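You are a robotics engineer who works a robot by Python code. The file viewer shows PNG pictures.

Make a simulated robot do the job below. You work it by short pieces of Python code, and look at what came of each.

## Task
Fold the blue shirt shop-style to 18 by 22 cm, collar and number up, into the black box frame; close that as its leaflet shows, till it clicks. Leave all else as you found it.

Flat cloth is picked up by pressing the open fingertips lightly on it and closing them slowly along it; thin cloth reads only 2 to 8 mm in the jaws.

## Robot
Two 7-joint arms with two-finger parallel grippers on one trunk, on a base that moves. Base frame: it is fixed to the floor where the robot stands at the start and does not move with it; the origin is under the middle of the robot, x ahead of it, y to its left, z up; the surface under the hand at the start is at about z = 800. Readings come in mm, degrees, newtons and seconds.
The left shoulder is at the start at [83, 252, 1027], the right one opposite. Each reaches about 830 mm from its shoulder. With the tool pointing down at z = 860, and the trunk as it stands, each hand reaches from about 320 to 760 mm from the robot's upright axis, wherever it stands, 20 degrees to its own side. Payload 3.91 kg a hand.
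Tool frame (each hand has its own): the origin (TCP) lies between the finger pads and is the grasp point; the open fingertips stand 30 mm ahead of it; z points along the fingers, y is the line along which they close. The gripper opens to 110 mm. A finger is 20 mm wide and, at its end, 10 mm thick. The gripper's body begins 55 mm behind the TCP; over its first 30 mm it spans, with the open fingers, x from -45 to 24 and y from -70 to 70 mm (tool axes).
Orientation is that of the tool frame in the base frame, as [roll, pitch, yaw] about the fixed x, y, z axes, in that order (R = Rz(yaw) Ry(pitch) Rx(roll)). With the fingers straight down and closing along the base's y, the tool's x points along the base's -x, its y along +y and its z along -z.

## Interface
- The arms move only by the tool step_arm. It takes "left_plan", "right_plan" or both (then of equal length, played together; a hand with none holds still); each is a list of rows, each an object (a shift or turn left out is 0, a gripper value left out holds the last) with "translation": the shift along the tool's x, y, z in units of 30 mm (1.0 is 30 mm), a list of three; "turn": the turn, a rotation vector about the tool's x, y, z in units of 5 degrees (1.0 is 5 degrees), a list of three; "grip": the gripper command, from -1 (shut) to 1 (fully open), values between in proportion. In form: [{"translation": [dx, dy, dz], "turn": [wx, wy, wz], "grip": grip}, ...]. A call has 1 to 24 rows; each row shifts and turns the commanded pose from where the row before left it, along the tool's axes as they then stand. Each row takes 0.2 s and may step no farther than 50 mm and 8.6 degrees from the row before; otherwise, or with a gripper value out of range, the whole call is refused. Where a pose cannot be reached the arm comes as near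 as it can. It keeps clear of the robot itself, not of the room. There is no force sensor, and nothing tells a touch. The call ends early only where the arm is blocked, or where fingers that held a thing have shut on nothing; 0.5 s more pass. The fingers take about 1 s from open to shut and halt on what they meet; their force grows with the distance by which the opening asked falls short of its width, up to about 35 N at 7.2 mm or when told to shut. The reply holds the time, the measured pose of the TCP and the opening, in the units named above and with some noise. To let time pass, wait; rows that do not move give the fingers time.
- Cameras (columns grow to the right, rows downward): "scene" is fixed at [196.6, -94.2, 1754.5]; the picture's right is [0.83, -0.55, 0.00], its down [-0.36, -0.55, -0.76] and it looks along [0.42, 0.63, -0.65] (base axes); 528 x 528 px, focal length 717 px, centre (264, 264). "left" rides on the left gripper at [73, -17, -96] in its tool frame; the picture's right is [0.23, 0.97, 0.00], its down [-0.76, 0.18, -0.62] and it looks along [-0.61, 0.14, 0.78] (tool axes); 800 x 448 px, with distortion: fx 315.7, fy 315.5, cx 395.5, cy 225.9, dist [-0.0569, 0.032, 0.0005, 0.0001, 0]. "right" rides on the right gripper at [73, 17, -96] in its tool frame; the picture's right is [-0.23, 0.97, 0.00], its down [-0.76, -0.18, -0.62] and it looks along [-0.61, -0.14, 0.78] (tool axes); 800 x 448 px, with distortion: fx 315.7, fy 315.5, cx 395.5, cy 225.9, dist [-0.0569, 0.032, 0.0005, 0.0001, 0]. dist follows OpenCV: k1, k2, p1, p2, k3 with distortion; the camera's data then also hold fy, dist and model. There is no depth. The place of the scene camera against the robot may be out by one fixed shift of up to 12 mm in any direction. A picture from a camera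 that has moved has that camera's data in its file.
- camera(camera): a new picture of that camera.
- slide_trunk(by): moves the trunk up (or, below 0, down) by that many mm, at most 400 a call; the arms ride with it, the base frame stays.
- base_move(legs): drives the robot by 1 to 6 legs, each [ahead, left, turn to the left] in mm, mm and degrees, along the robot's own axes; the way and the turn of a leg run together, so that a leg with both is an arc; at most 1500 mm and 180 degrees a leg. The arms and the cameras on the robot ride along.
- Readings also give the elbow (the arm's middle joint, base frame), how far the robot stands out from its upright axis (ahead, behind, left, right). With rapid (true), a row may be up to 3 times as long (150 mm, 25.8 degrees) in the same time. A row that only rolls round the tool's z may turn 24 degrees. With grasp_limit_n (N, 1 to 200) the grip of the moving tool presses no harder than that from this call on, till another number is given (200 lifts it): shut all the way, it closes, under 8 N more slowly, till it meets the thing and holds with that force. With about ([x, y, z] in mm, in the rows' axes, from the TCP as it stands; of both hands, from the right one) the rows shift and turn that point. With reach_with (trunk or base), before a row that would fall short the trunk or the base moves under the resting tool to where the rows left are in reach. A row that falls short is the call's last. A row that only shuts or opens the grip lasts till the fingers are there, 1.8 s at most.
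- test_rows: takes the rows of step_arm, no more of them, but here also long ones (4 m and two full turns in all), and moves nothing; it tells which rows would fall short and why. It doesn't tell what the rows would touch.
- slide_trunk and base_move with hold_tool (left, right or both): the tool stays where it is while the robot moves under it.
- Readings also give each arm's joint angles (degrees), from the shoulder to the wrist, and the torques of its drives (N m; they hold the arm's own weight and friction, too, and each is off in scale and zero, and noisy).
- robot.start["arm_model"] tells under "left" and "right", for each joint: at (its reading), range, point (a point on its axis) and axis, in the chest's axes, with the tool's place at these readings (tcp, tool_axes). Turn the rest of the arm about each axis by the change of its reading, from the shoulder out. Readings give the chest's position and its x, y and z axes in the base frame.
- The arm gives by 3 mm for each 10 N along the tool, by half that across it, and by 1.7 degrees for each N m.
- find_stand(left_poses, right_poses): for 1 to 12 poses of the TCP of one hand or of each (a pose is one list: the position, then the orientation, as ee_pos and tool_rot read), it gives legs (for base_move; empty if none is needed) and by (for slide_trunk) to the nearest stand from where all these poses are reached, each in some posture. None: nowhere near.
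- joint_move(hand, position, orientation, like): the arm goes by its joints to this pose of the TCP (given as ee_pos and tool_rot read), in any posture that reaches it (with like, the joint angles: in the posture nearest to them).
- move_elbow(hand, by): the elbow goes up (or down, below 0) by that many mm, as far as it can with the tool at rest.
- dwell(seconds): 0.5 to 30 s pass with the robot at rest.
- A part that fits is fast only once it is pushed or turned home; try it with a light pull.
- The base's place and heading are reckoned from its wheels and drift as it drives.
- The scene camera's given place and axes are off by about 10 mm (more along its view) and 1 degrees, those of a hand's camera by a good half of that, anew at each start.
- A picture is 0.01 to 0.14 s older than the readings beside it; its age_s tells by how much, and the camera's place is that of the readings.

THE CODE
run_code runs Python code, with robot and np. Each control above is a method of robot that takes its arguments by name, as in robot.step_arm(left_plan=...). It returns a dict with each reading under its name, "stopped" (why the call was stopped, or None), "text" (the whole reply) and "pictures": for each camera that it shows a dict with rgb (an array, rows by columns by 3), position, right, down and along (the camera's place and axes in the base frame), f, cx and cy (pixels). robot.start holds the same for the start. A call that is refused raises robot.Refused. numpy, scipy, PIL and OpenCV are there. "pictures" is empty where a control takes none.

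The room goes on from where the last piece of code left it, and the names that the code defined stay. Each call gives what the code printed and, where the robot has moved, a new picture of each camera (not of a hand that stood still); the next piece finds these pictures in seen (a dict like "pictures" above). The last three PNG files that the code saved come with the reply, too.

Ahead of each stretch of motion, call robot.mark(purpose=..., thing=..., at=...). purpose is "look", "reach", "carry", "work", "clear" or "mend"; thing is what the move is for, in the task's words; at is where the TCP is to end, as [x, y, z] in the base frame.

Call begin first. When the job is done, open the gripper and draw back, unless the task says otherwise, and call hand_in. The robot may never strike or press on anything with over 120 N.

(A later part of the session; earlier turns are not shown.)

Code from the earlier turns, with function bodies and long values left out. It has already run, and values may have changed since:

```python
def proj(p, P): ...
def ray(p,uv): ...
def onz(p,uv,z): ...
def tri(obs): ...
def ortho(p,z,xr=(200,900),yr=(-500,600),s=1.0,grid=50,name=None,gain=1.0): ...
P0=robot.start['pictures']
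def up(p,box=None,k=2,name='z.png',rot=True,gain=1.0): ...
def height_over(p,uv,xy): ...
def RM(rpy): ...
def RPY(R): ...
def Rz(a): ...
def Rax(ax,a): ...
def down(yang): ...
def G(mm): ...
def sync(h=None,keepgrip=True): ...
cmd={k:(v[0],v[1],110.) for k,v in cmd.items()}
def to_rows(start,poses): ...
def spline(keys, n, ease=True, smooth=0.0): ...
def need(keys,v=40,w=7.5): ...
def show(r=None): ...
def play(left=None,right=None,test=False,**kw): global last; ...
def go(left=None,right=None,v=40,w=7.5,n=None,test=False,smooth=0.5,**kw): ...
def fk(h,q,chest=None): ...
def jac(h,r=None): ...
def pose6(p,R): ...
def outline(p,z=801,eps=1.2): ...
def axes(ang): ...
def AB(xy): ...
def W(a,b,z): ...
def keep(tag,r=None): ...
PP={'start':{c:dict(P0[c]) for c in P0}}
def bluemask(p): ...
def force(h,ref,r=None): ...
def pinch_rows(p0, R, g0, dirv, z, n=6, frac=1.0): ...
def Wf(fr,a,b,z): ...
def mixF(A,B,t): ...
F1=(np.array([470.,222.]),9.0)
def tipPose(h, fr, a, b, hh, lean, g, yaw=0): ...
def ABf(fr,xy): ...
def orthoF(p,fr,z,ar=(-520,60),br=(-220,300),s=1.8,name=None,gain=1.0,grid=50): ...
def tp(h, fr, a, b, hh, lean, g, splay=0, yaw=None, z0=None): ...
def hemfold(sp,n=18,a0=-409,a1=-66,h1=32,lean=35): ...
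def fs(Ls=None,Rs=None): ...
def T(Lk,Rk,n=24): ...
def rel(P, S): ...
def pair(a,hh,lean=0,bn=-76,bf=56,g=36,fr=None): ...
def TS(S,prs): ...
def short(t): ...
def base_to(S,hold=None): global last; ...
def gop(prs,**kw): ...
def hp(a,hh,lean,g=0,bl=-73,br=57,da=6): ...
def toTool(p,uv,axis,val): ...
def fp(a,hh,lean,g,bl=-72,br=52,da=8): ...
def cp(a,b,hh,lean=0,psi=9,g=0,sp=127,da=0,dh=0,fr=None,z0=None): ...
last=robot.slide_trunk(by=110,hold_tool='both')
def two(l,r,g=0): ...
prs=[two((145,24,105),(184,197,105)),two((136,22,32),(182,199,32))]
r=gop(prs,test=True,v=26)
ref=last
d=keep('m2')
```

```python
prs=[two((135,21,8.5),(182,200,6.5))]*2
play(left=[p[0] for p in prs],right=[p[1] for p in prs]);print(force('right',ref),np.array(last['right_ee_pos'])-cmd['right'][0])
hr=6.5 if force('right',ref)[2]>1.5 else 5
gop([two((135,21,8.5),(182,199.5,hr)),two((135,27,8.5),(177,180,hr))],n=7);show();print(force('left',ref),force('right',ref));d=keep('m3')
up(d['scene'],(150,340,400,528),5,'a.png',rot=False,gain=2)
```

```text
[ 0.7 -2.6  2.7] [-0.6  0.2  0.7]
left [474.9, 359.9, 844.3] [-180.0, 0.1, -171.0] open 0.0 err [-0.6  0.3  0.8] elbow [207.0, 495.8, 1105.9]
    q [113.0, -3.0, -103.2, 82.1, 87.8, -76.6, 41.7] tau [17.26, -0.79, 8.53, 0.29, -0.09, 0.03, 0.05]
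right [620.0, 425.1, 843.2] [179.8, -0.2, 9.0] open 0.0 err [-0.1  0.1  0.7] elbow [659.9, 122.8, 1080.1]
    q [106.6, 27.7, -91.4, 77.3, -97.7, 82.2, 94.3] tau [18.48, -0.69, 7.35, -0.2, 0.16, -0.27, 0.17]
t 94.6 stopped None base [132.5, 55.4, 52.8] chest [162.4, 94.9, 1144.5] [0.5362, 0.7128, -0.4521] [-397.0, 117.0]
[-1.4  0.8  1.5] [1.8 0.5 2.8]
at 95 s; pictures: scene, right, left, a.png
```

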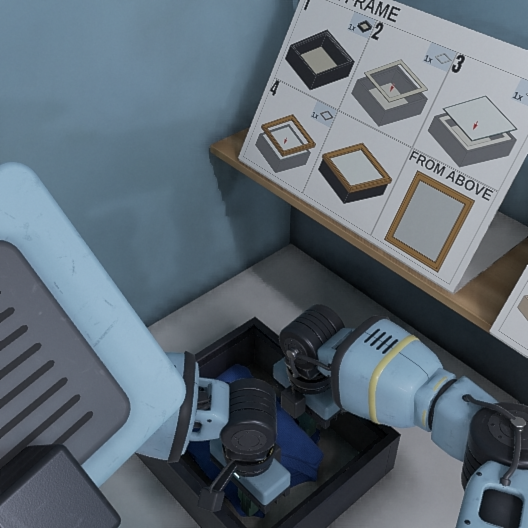

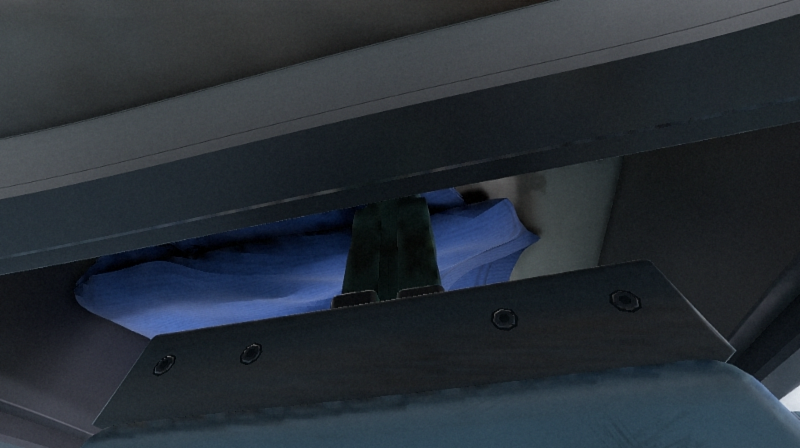

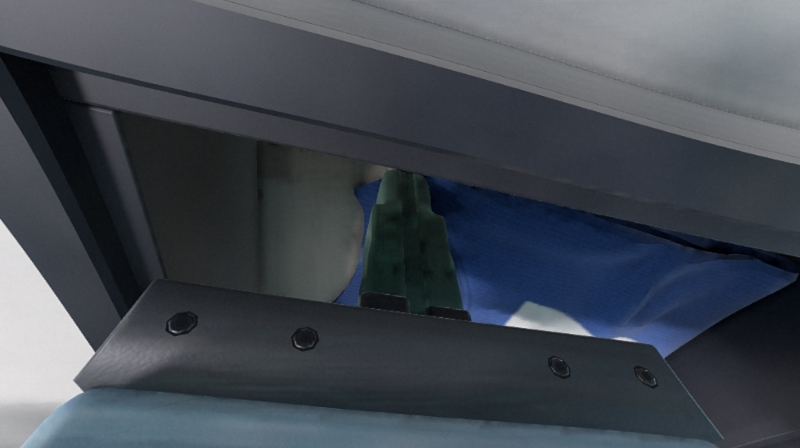

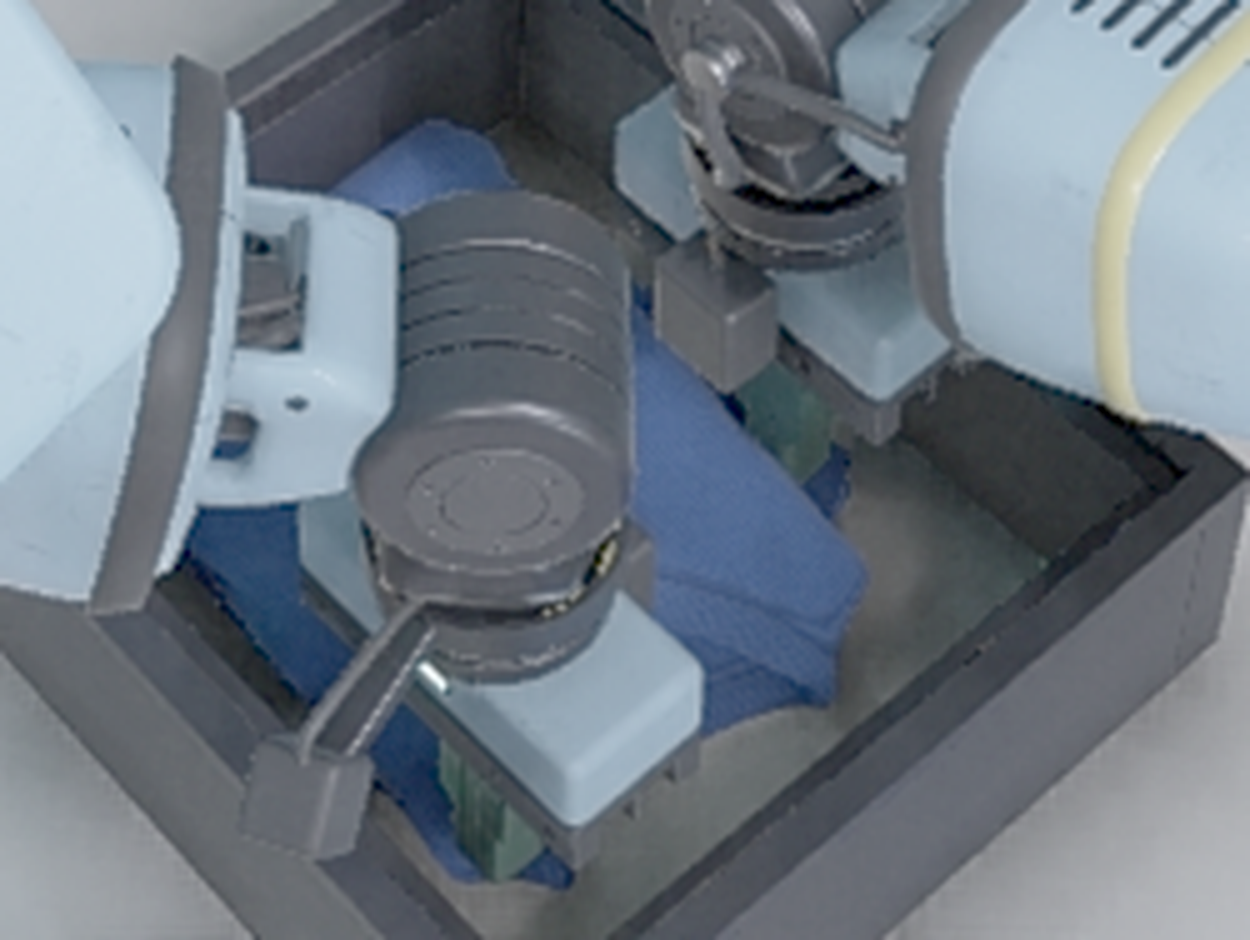

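```python
robot.mark(purpose='clear',thing='folded blue shirt, hands out of the box',at=[float(x) for x in two((140,25,190),(170,175,190))[0][0]])
gop([two((135,27,30),(177,182,30)),two((135,27,110),(175,182,110),g=40),two((130,22,200),(150,178,200),g=70)],v=30);show();d=keep('m4')
for c in ('left','right'): orthoF(d[c],F1,825,ar=(30,380),br=(-60,260),s=2.6,gain=1.5,name=f'{c}.png',grid=25)
orthoF(d['scene'],F1,825,ar=(30,380),br=(-60,260),s=2.6,gain=1.7,name='a.png',grid=25)
```

```text
left [470.7, 354.1, 1035.2] [-180.0, 0.0, -171.1] open 69.9 err [-0.7  0.3  0.2] elbow [197.0, 497.0, 1207.9]
    q [129.8, -1.4, -89.0, 84.3, 102.6, -91.9, 42.0] tau [16.99, 1.84, 9.0, -1.41, 0.0, -0.02, 0.04]
right [623.1, 398.0, 1035.9] [-179.8, 0.0, 9.2] open 70.5 err [ 0.8  0.  -0.1] elbow [676.0, 98.1, 1171.9]
    q [123.9, 33.0, -84.6, 85.0, -85.1, 99.4, 96.5] tau [19.57, -1.99, 8.32, -1.9, -0.03, -0.3, 0.09]
t 97.0 stopped None base [132.5, 55.4, 52.8] chest [162.9, 95.5, 1143.3] [0.5355, 0.7119, -0.4543] [-397.0, 117.0]
at 97 s; pictures: scene, right, left, left.png, right.png, a.png
```

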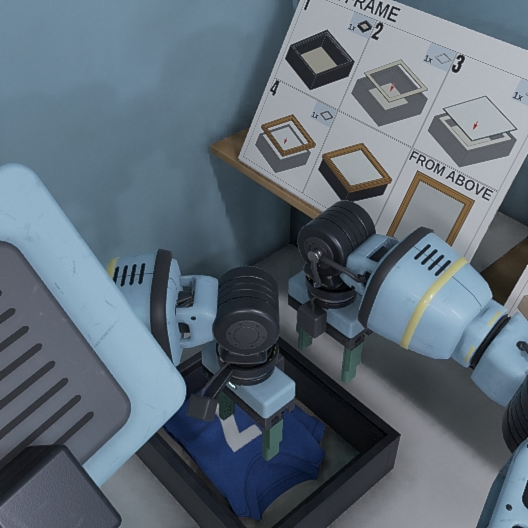

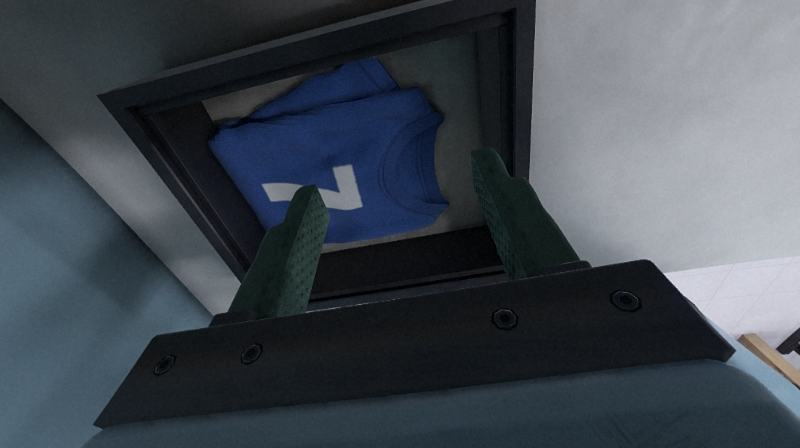

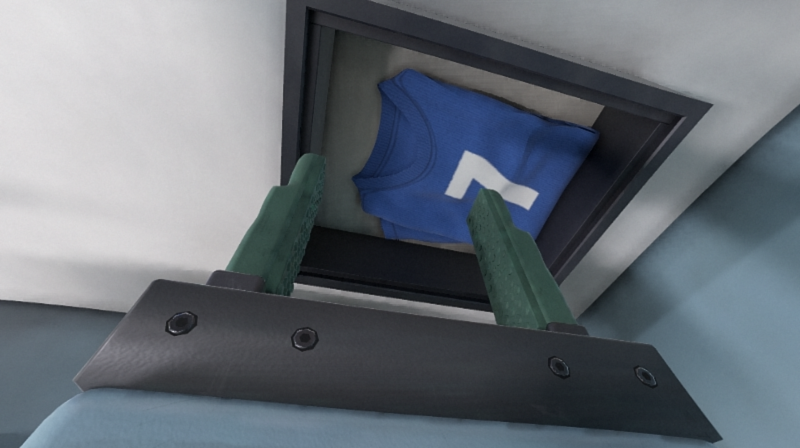

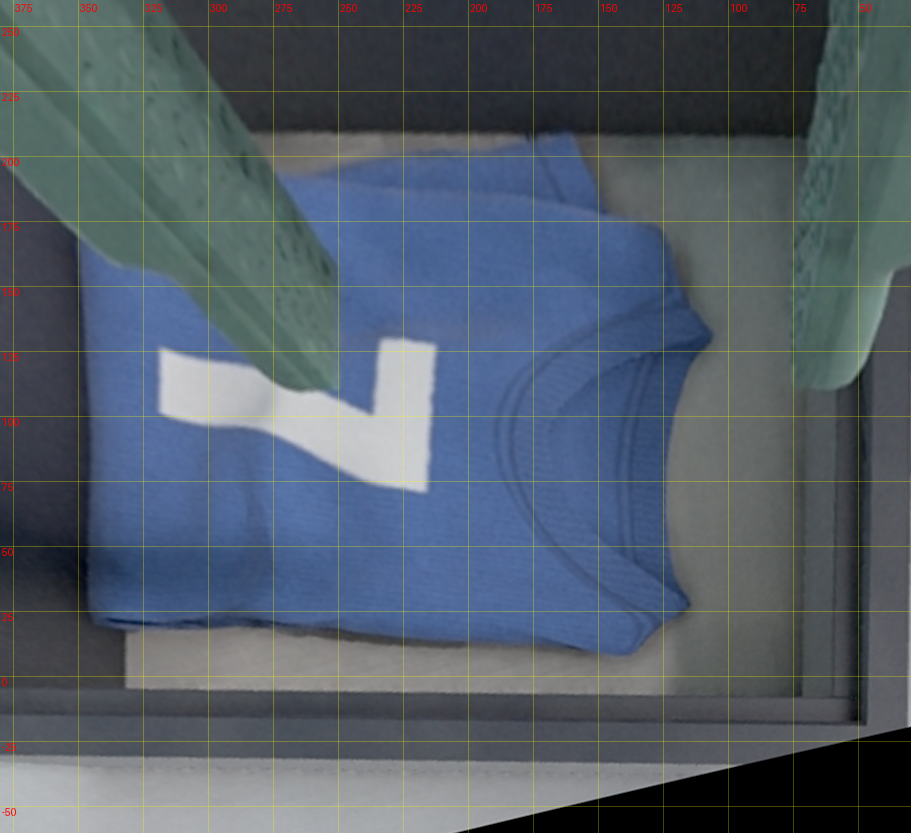

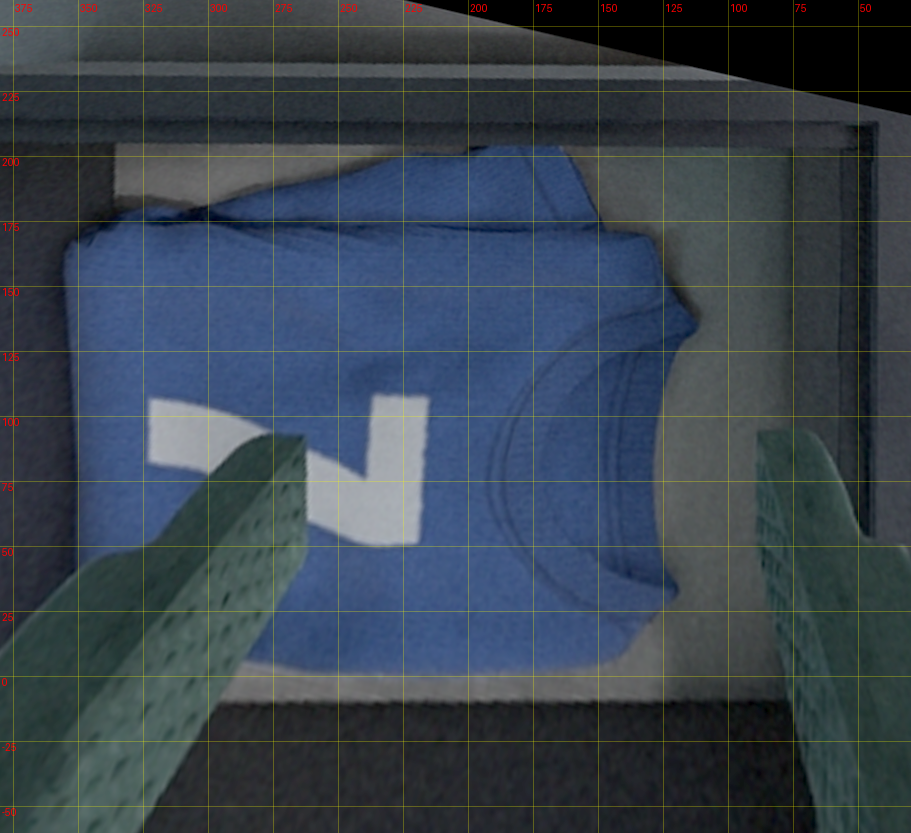

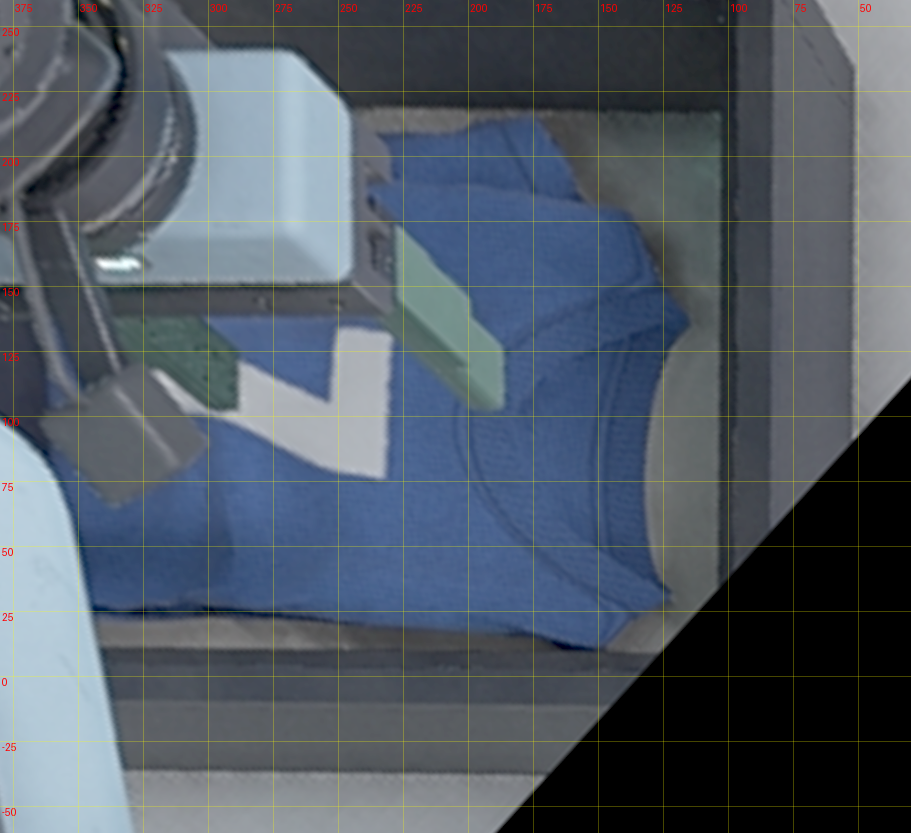

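```python
robot.mark(purpose='mend',thing='blue shirt, tuck in the corner that sticks out',at=[float(x) for x in two((140,34,9),(168,164,6))[1][0]])
gop([two((133,20,110),(176,197,110),g=8),two((133,20,30),(179,200,30)),two((133,20,8.3),(179,200,6.2))],v=28)
show()
gop([two((134,21,8.3),(178,197,6.2)),two((141,34,8.3),(168,165,6.2))],n=9);show();d=keep('m5')
up(d['scene'],(150,340,400,528),5,'a.png',rot=False,gain=2)
```

```text
left [468.9, 355.9, 843.7] [179.9, -0.1, -171.0] open 0.0 err [-0.  -0.6  0.4] elbow [206.0, 499.0, 1106.9]
    q [113.7, -2.5, -103.5, 84.1, 87.9, -76.6, 43.2] tau [16.99, -0.83, 8.59, 0.63, -0.04, -0.01, 0.08]
right [638.9, 430.0, 842.9] [179.9, 0.1, 9.0] open 0.0 err [-0.6 -0.1  0.7] elbow [659.2, 125.8, 1078.1]
    q [107.0, 27.3, -90.9, 72.9, -96.9, 82.3, 90.2] tau [18.95, -1.12, 7.05, -0.5, -0.11, -0.45, 0.12]
t 99.4 stopped None base [132.5, 55.4, 52.7] chest [162.8, 95.2, 1142.5] [0.5353, 0.7115, -0.4552] [-397.0, 117.0]
left [481.2, 366.6, 843.8] [179.9, -0.1, -171.0] open 0.0 err [-0.3  0.   0.5] elbow [210.1, 494.0, 1105.1]
    q [113.1, -3.6, -103.0, 79.7, 88.4, -76.9, 39.9] tau [17.49, -0.58, 8.64, 0.42, -0.06, 0.01, 0.08]
right [606.6, 413.9, 843.0] [-180.0, -0.1, 9.0] open 0.0 err [-0.1  0.2  0.8] elbow [665.0, 115.0, 1081.2]
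    q [107.2, 29.5, -92.4, 82.4, -97.7, 81.8, 97.7] tau [17.9, -0.42, 7.38, 0.03, 0.08, -0.25, 0.15]
t 101.7 stopped None base [132.5, 55.4, 52.8] chest [162.7, 95.2, 1143.5] [0.5356, 0.712, -0.454] [-397.0, 117.0]
at 102 s; pictures: scene, right, left, a.png
```

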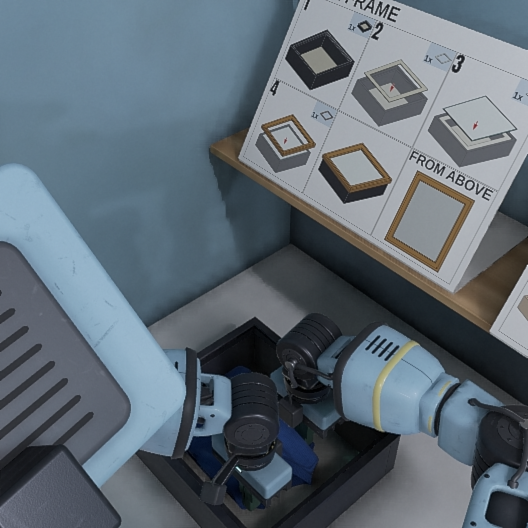

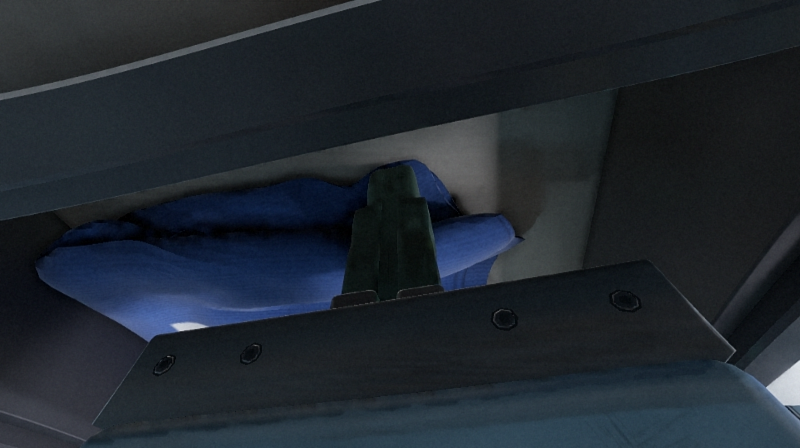

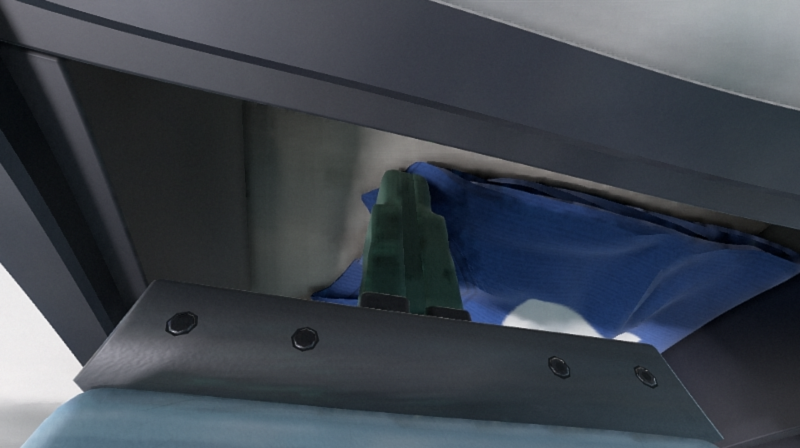

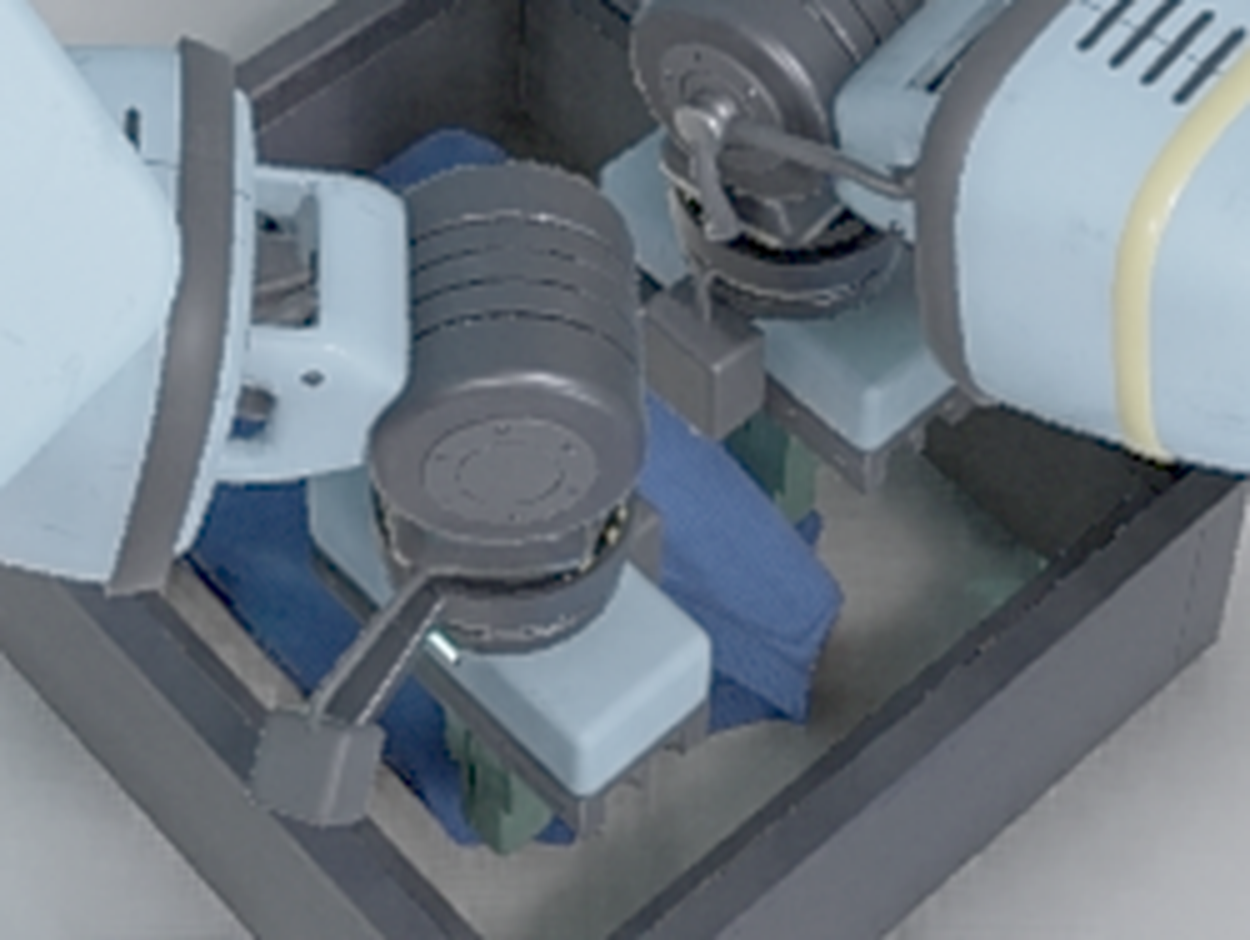

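```python
robot.mark(purpose='clear',thing='folded blue shirt, hands out of the box',at=[float(x) for x in two((140,25,190),(170,175,190))[0][0]])
prs=[two((141,34,8.3),(168,167,14)),two((141,34,8.3),(168,172,30)),two((141,34,8.3),(168,176,55)),two((141,34,18),(168,178,85)),two((141,32,45),(166,178,115),g=15),two((139,29,80),(163,178,145),g=30),two((136,26,120),(159,178,170),g=45),two((133,24,160),(155,178,188),g=60),two((131,22,188),(152,178,197),g=70),two((130,22,200),(150,178,200),g=70)]
play(left=[p[0] for p in prs],right=[p[1] for p in prs]);show();d=keep('m6')
for c in ('left','right'): orthoF(d[c],F1,825,ar=(30,380),br=(-60,260),s=2.6,gain=1.5,name=f'{c}.png',grid=25)
orthoF(d['scene'],F1,825,ar=(30,380),br=(-60,260),s=2.6,gain=1.7,name='a.png',grid=25)
```

```text
left [471.0, 354.4, 1035.7] [-179.8, -0.1, -171.0] open 70.2 err [-0.4  0.6  0.7] elbow [197.2, 496.0, 1211.1]
    q [130.4, -1.5, -89.5, 84.0, 103.5, -91.5, 41.6] tau [17.24, 2.08, 9.07, -1.51, 0.02, -0.1, 0.0]
right [622.3, 398.1, 1036.1] [-180.0, 0.1, 9.3] open 69.9 err [-0.   0.1  0.1] elbow [676.0, 99.1, 1173.2]
    q [124.1, 32.9, -84.8, 84.9, -84.7, 99.5, 96.5] tau [19.12, -1.56, 8.58, -2.18, 0.0, -0.25, 0.1]
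t 104.2 stopped None base [132.5, 55.4, 52.8] chest [162.8, 95.3, 1143.1] [0.5354, 0.7118, -0.4547] [-397.0, 117.0]
at 104 s; pictures: scene, right, left, left.png, right.png, a.png
```

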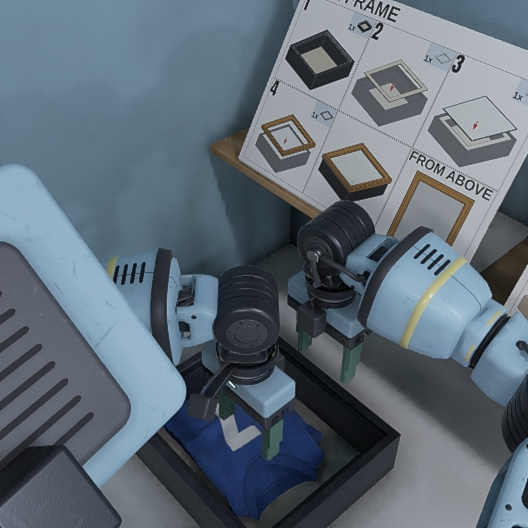

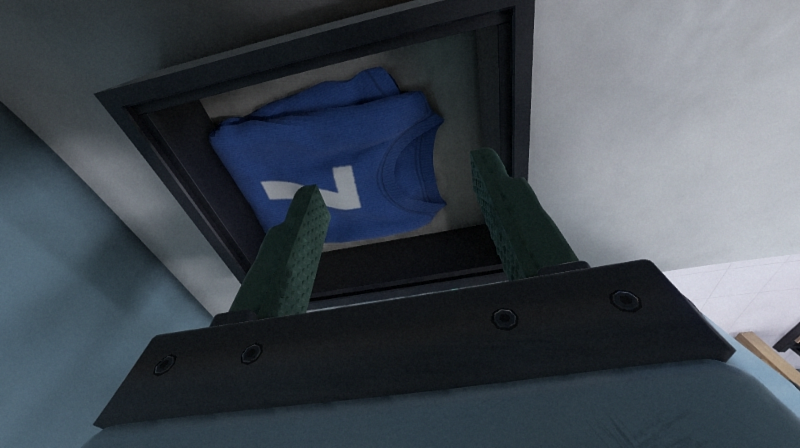

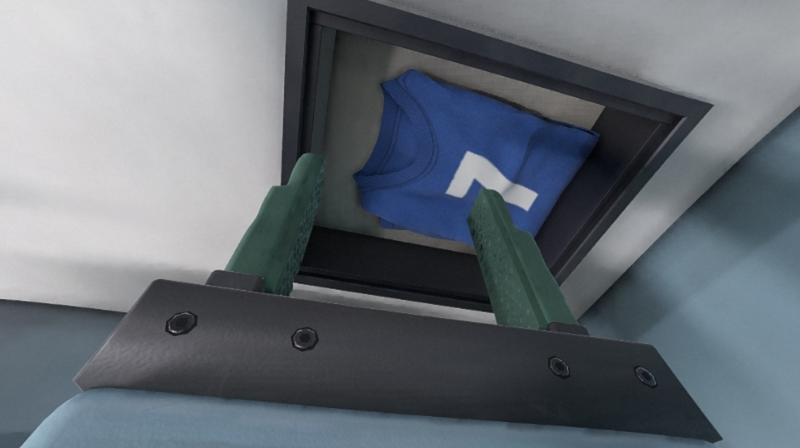

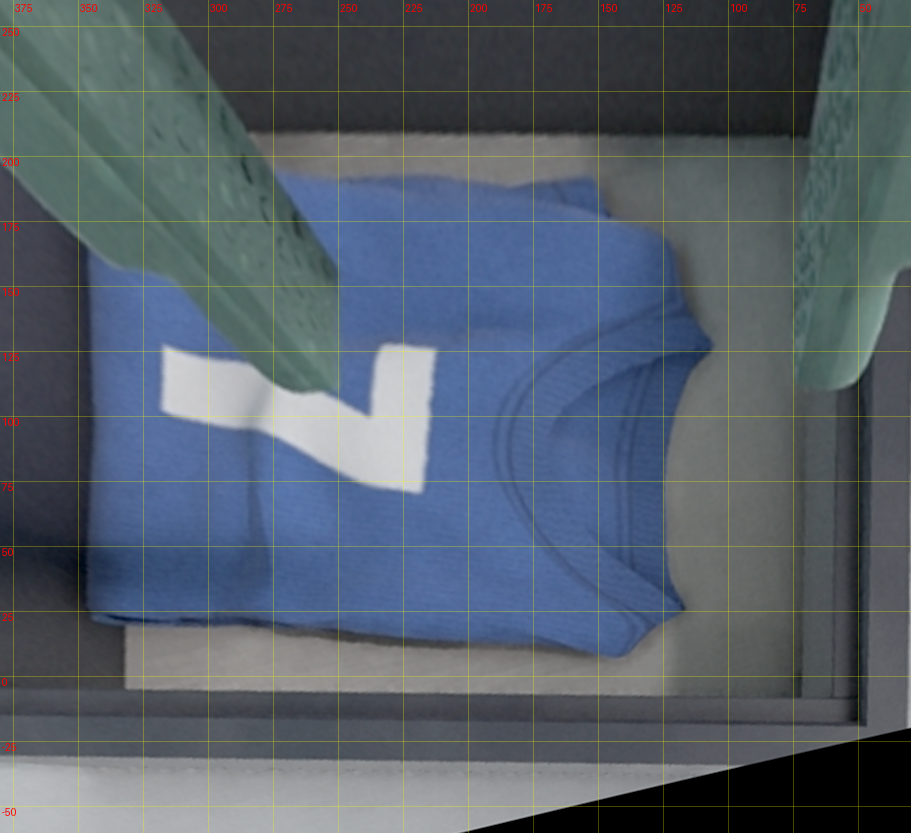

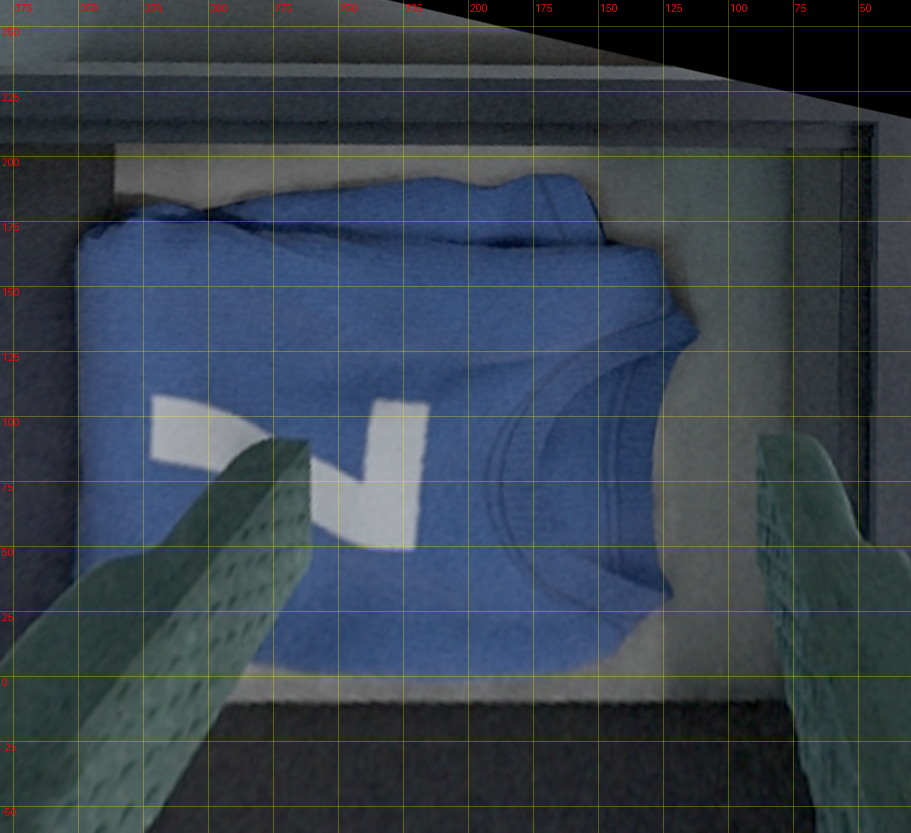

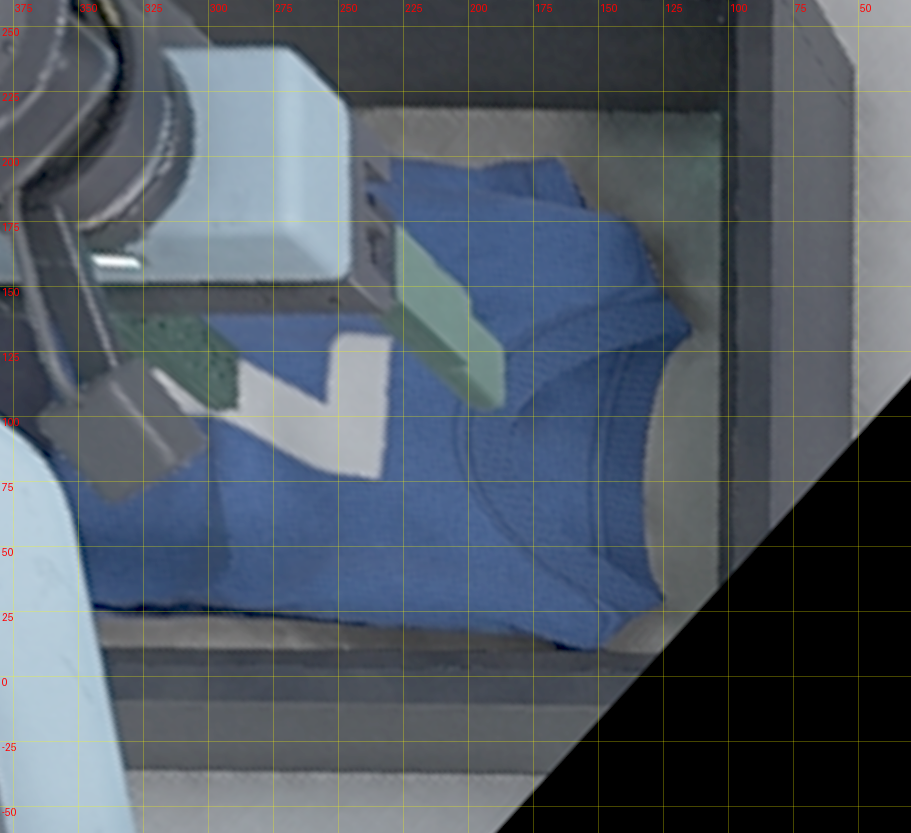

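```python
def T3(obs): X,e=tri(obs);return np.r_[ABf(F1,X),X[2]],np.round(e,1)
print('near fold corner',T3([(PP['c6']['left'],(544,110)),(PP['m1']['left'],(745,247)),(PP['m4']['left'],(599,131))]))
print('far fold corner',T3([(PP['c6']['right'],(245,125)),(PP['m1']['right'],(137,278)),(PP['m4']['right'],(208,143))]))
print('far neck tip',T3([(d['left'],(353,175)),(d['right'],(443,119))]))
print('near neck tip',T3([(d['left'],(379,83)),(d['right'],(446,205))]))
print('7 corner',T3([(d['left'],(468,151)),(d['right'],(361,208))]))
up(d['left'],(270,0,720,320),3,'a.png',rot=False,gain=1.6);up(d['right'],(90,0,540,320),3,'b.png',rot=False,gain=2.2)
```

```text
near fold corner (array([338.7,  18.6, 832.6]), array([1.5, 1.7, 1.8]))
far fold corner (array([345.7, 168.7, 837. ]), array([1.5, 3.8, 1. ]))
far neck tip (array([108.9, 130.3, 818.9]), array([2.1, 2.4]))
near neck tip (array([118.7,  26.9, 821.5]), array([3.2, 2.6]))
7 corner (array([213.2,  62.4, 847.1]), array([1.2, 1.1]))
at 104 s; pictures: a.png, b.png
```

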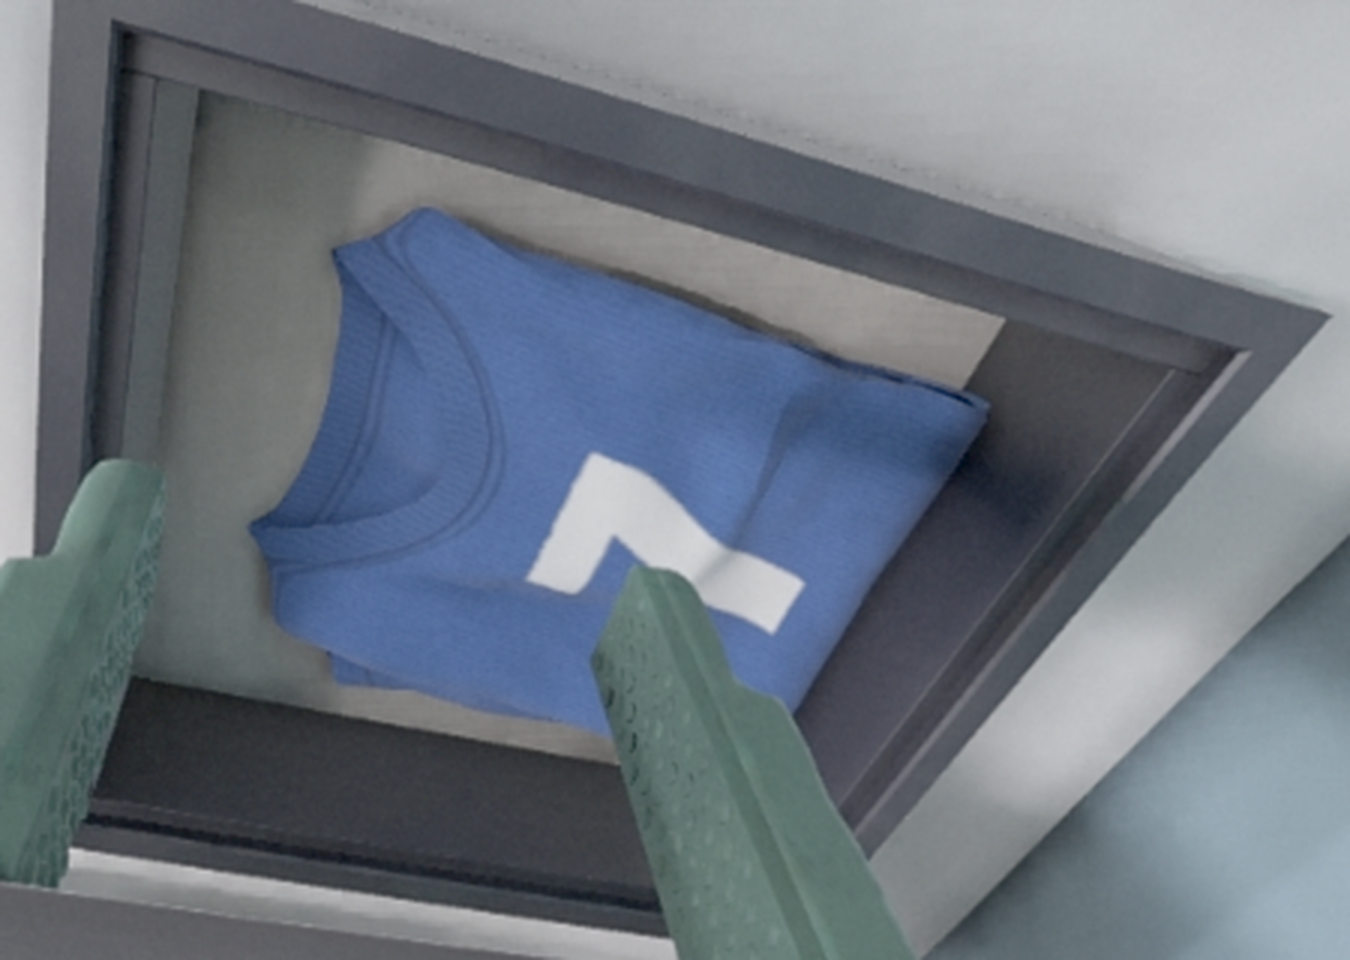

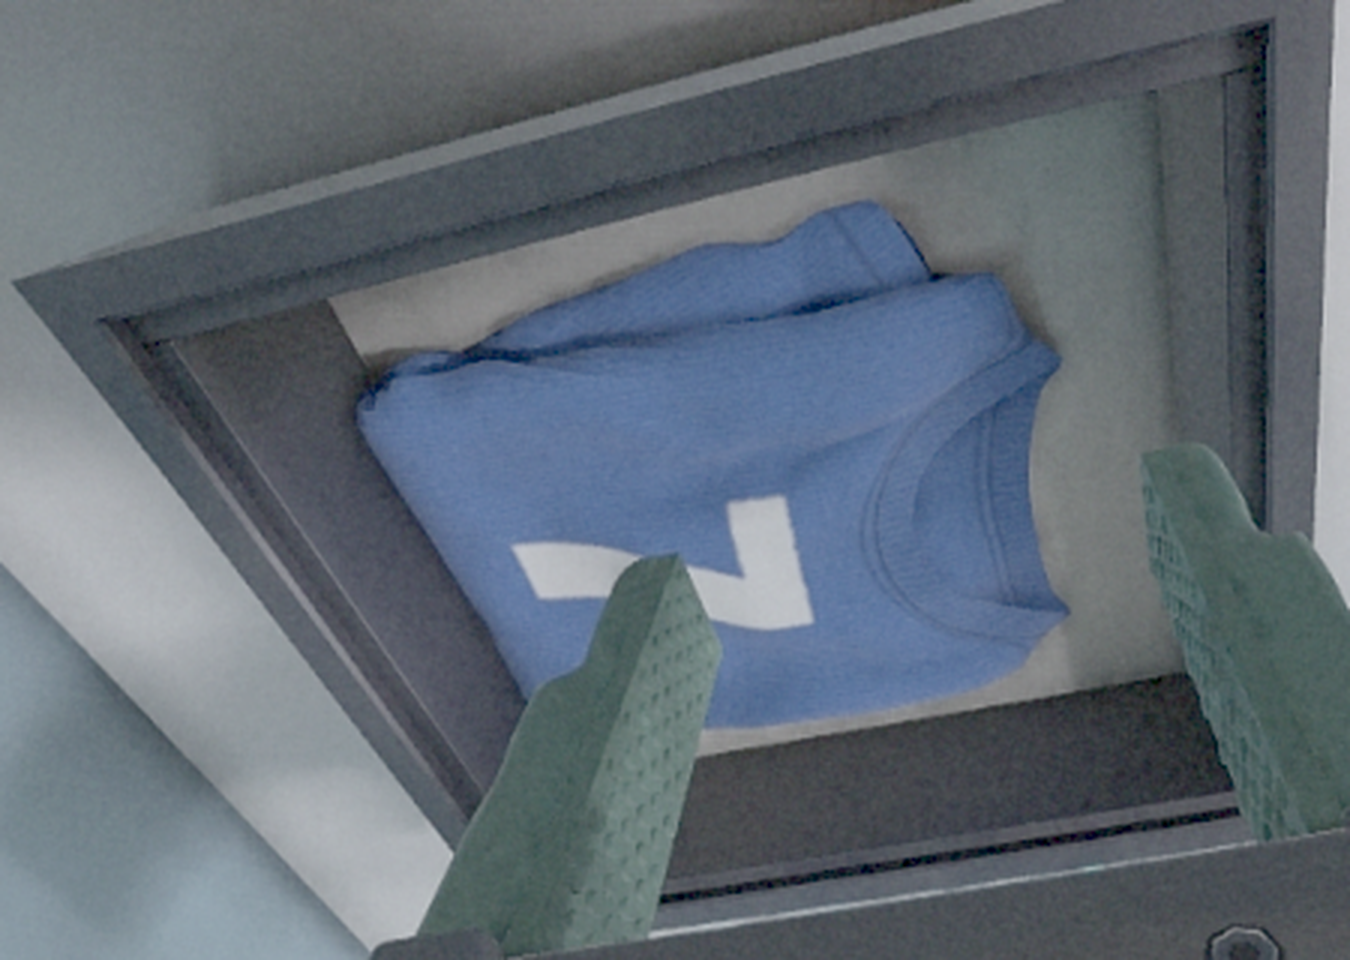

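```python
up(PP['f6']['left'],(0,60,240,380),4,'a.png',rot=False,gain=1.1)
up(PP['h5b']['right'],(400,160,680,320),5,'b.png',rot=False,gain=1.6)
up(PP['c1']['left'],(0,180,200,448),4.5,'c.png',rot=False,gain=1.2)
```

```text
at 104 s; pictures: a.png, b.png, c.png
```

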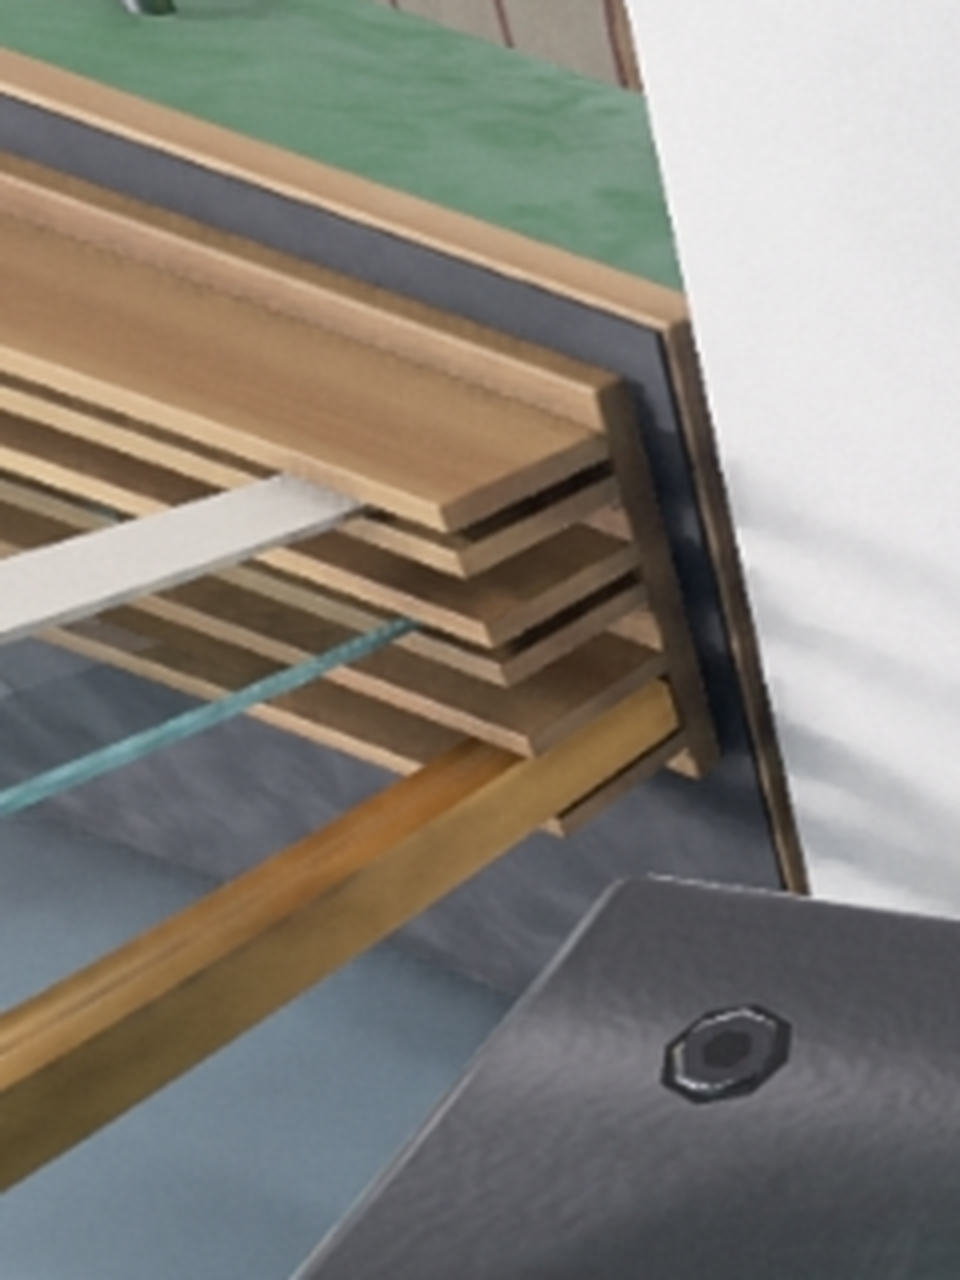

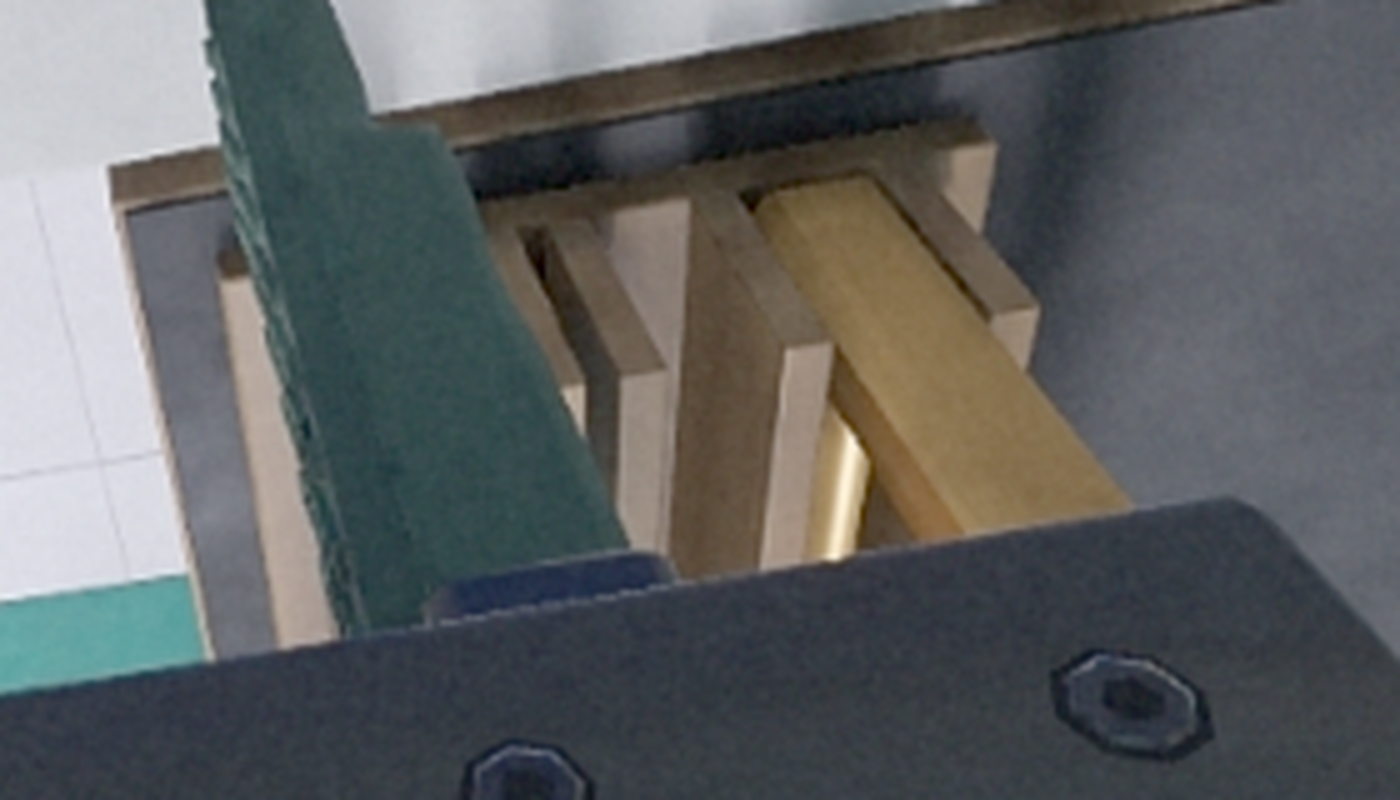

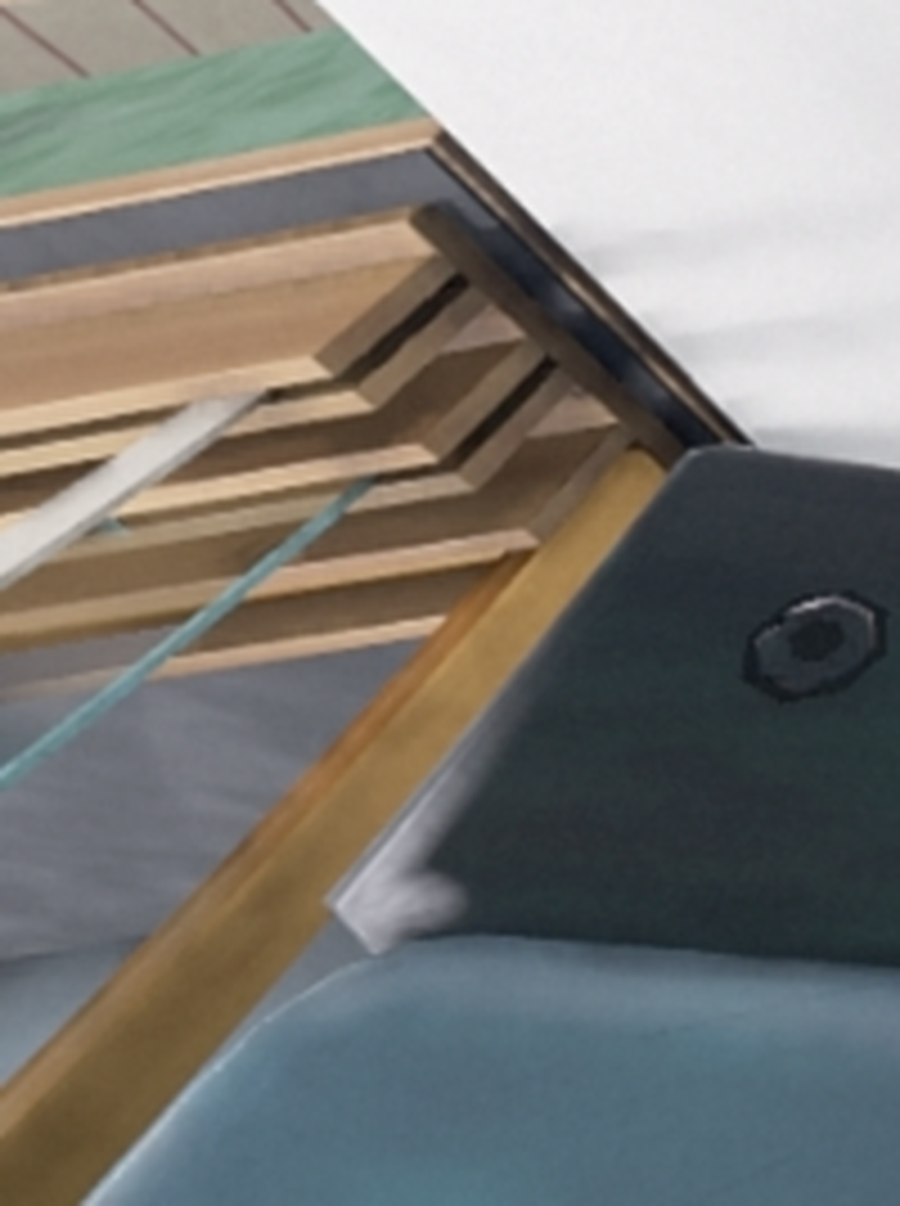

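```python
A=PP['f6']['left'];Cc=PP['c1']['left'];B=PP['h5b']['right']
fa=lambda x,y:(x/4,60+y/4);fc=lambda x,y:(x/4.5,180+y/4.5);fb=lambda x,y:(400+x/5,160+y/5)
print('wall1 top front corner',T3([(A,fa(440,502)),(Cc,fc(315,356))]))
print('wall2 top back corner',T3([(A,fa(466,577)),(Cc,fc(374,412))]))
print('wall3 top back',T3([(A,fa(493,647)),(Cc,fc(437,462)),(B,fb(585,382))]))
print('wall4 top back',T3([(A,fa(506,686)),(Cc,fc(474,491)),(B,fb(667,370))]))
print('wall5 top back',T3([(A,fa(531,757)),(Cc,fc(538,545)),(B,fb(833,343))]))
print('wall6 top back',T3([(A,fa(563,836)),(B,fb(1037,308))]))
print('base top front',T3([(A,fa(598,390)),(Cc,fc(410,221)),(B,fb(222,282))]))
print('base top back',T3([(A,fa(697,779)),(B,fb(997,143))]))
print('mat edge at slot',T3([(A,fa(362,510)),(Cc,fc(270,393))]),'inner',T3([(A,fa(287,472)),(Cc,fc(193,403))]))
print('pane edge at slot',T3([(A,fa(415,625)),(Cc,fc(373,481))]))
R0=P0['right'];fr_=lambda x,y:(300-x/4,448-y/4)
for nm,uv in [('wall1 right end',fr_(1068,350)),('mat right edge',fr_(1020,343)),('pane right edge',fr_(900,300))]:
    X=onz(R0,uv,880)[0];print(nm,ABf(F1,X))
```

```text
wall1 top front corner (array([-536.4,   85.4,  868.6]), array([3.6, 2.8]))
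wall2 top back corner (array([-534.4,  107.4,  871.3]), array([4.1, 3.2]))
wall3 top back (array([-532.8,  131.2,  871.9]), array([3.3, 3.6, 1.5]))
wall4 top back (array([-532.7,  145.5,  872.2]), array([3. , 3.1, 1.3]))
wall5 top back (array([-532.2,  173.1,  873.2]), array([2.7, 3. , 1.7]))
wall6 top back (array([-533.8,  209.9,  869.3]), array([0.2, 0.3]))
base top front (array([-535.7,   73. ,  819.6]), array([3.2, 2.5, 0.3]))
base top back (array([-533.8,  226.8,  820.9]), array([0.3, 0.4]))
mat edge at slot (array([-557. ,   93.3,  872.9]), array([2.8, 2.2])) inner (array([-581.2,   91.6,  872.2]), array([4.5, 3.5]))
pane edge at slot (array([-558.5,  133. ,  873.2]), array([4.1, 3.2]))
wall1 right end [-795.2   79.7]
mat right edge [-786.6   90.1]
pane right edge [-781.8  130.9]
at 104 s; pictures: none, as the robot has not moved
```

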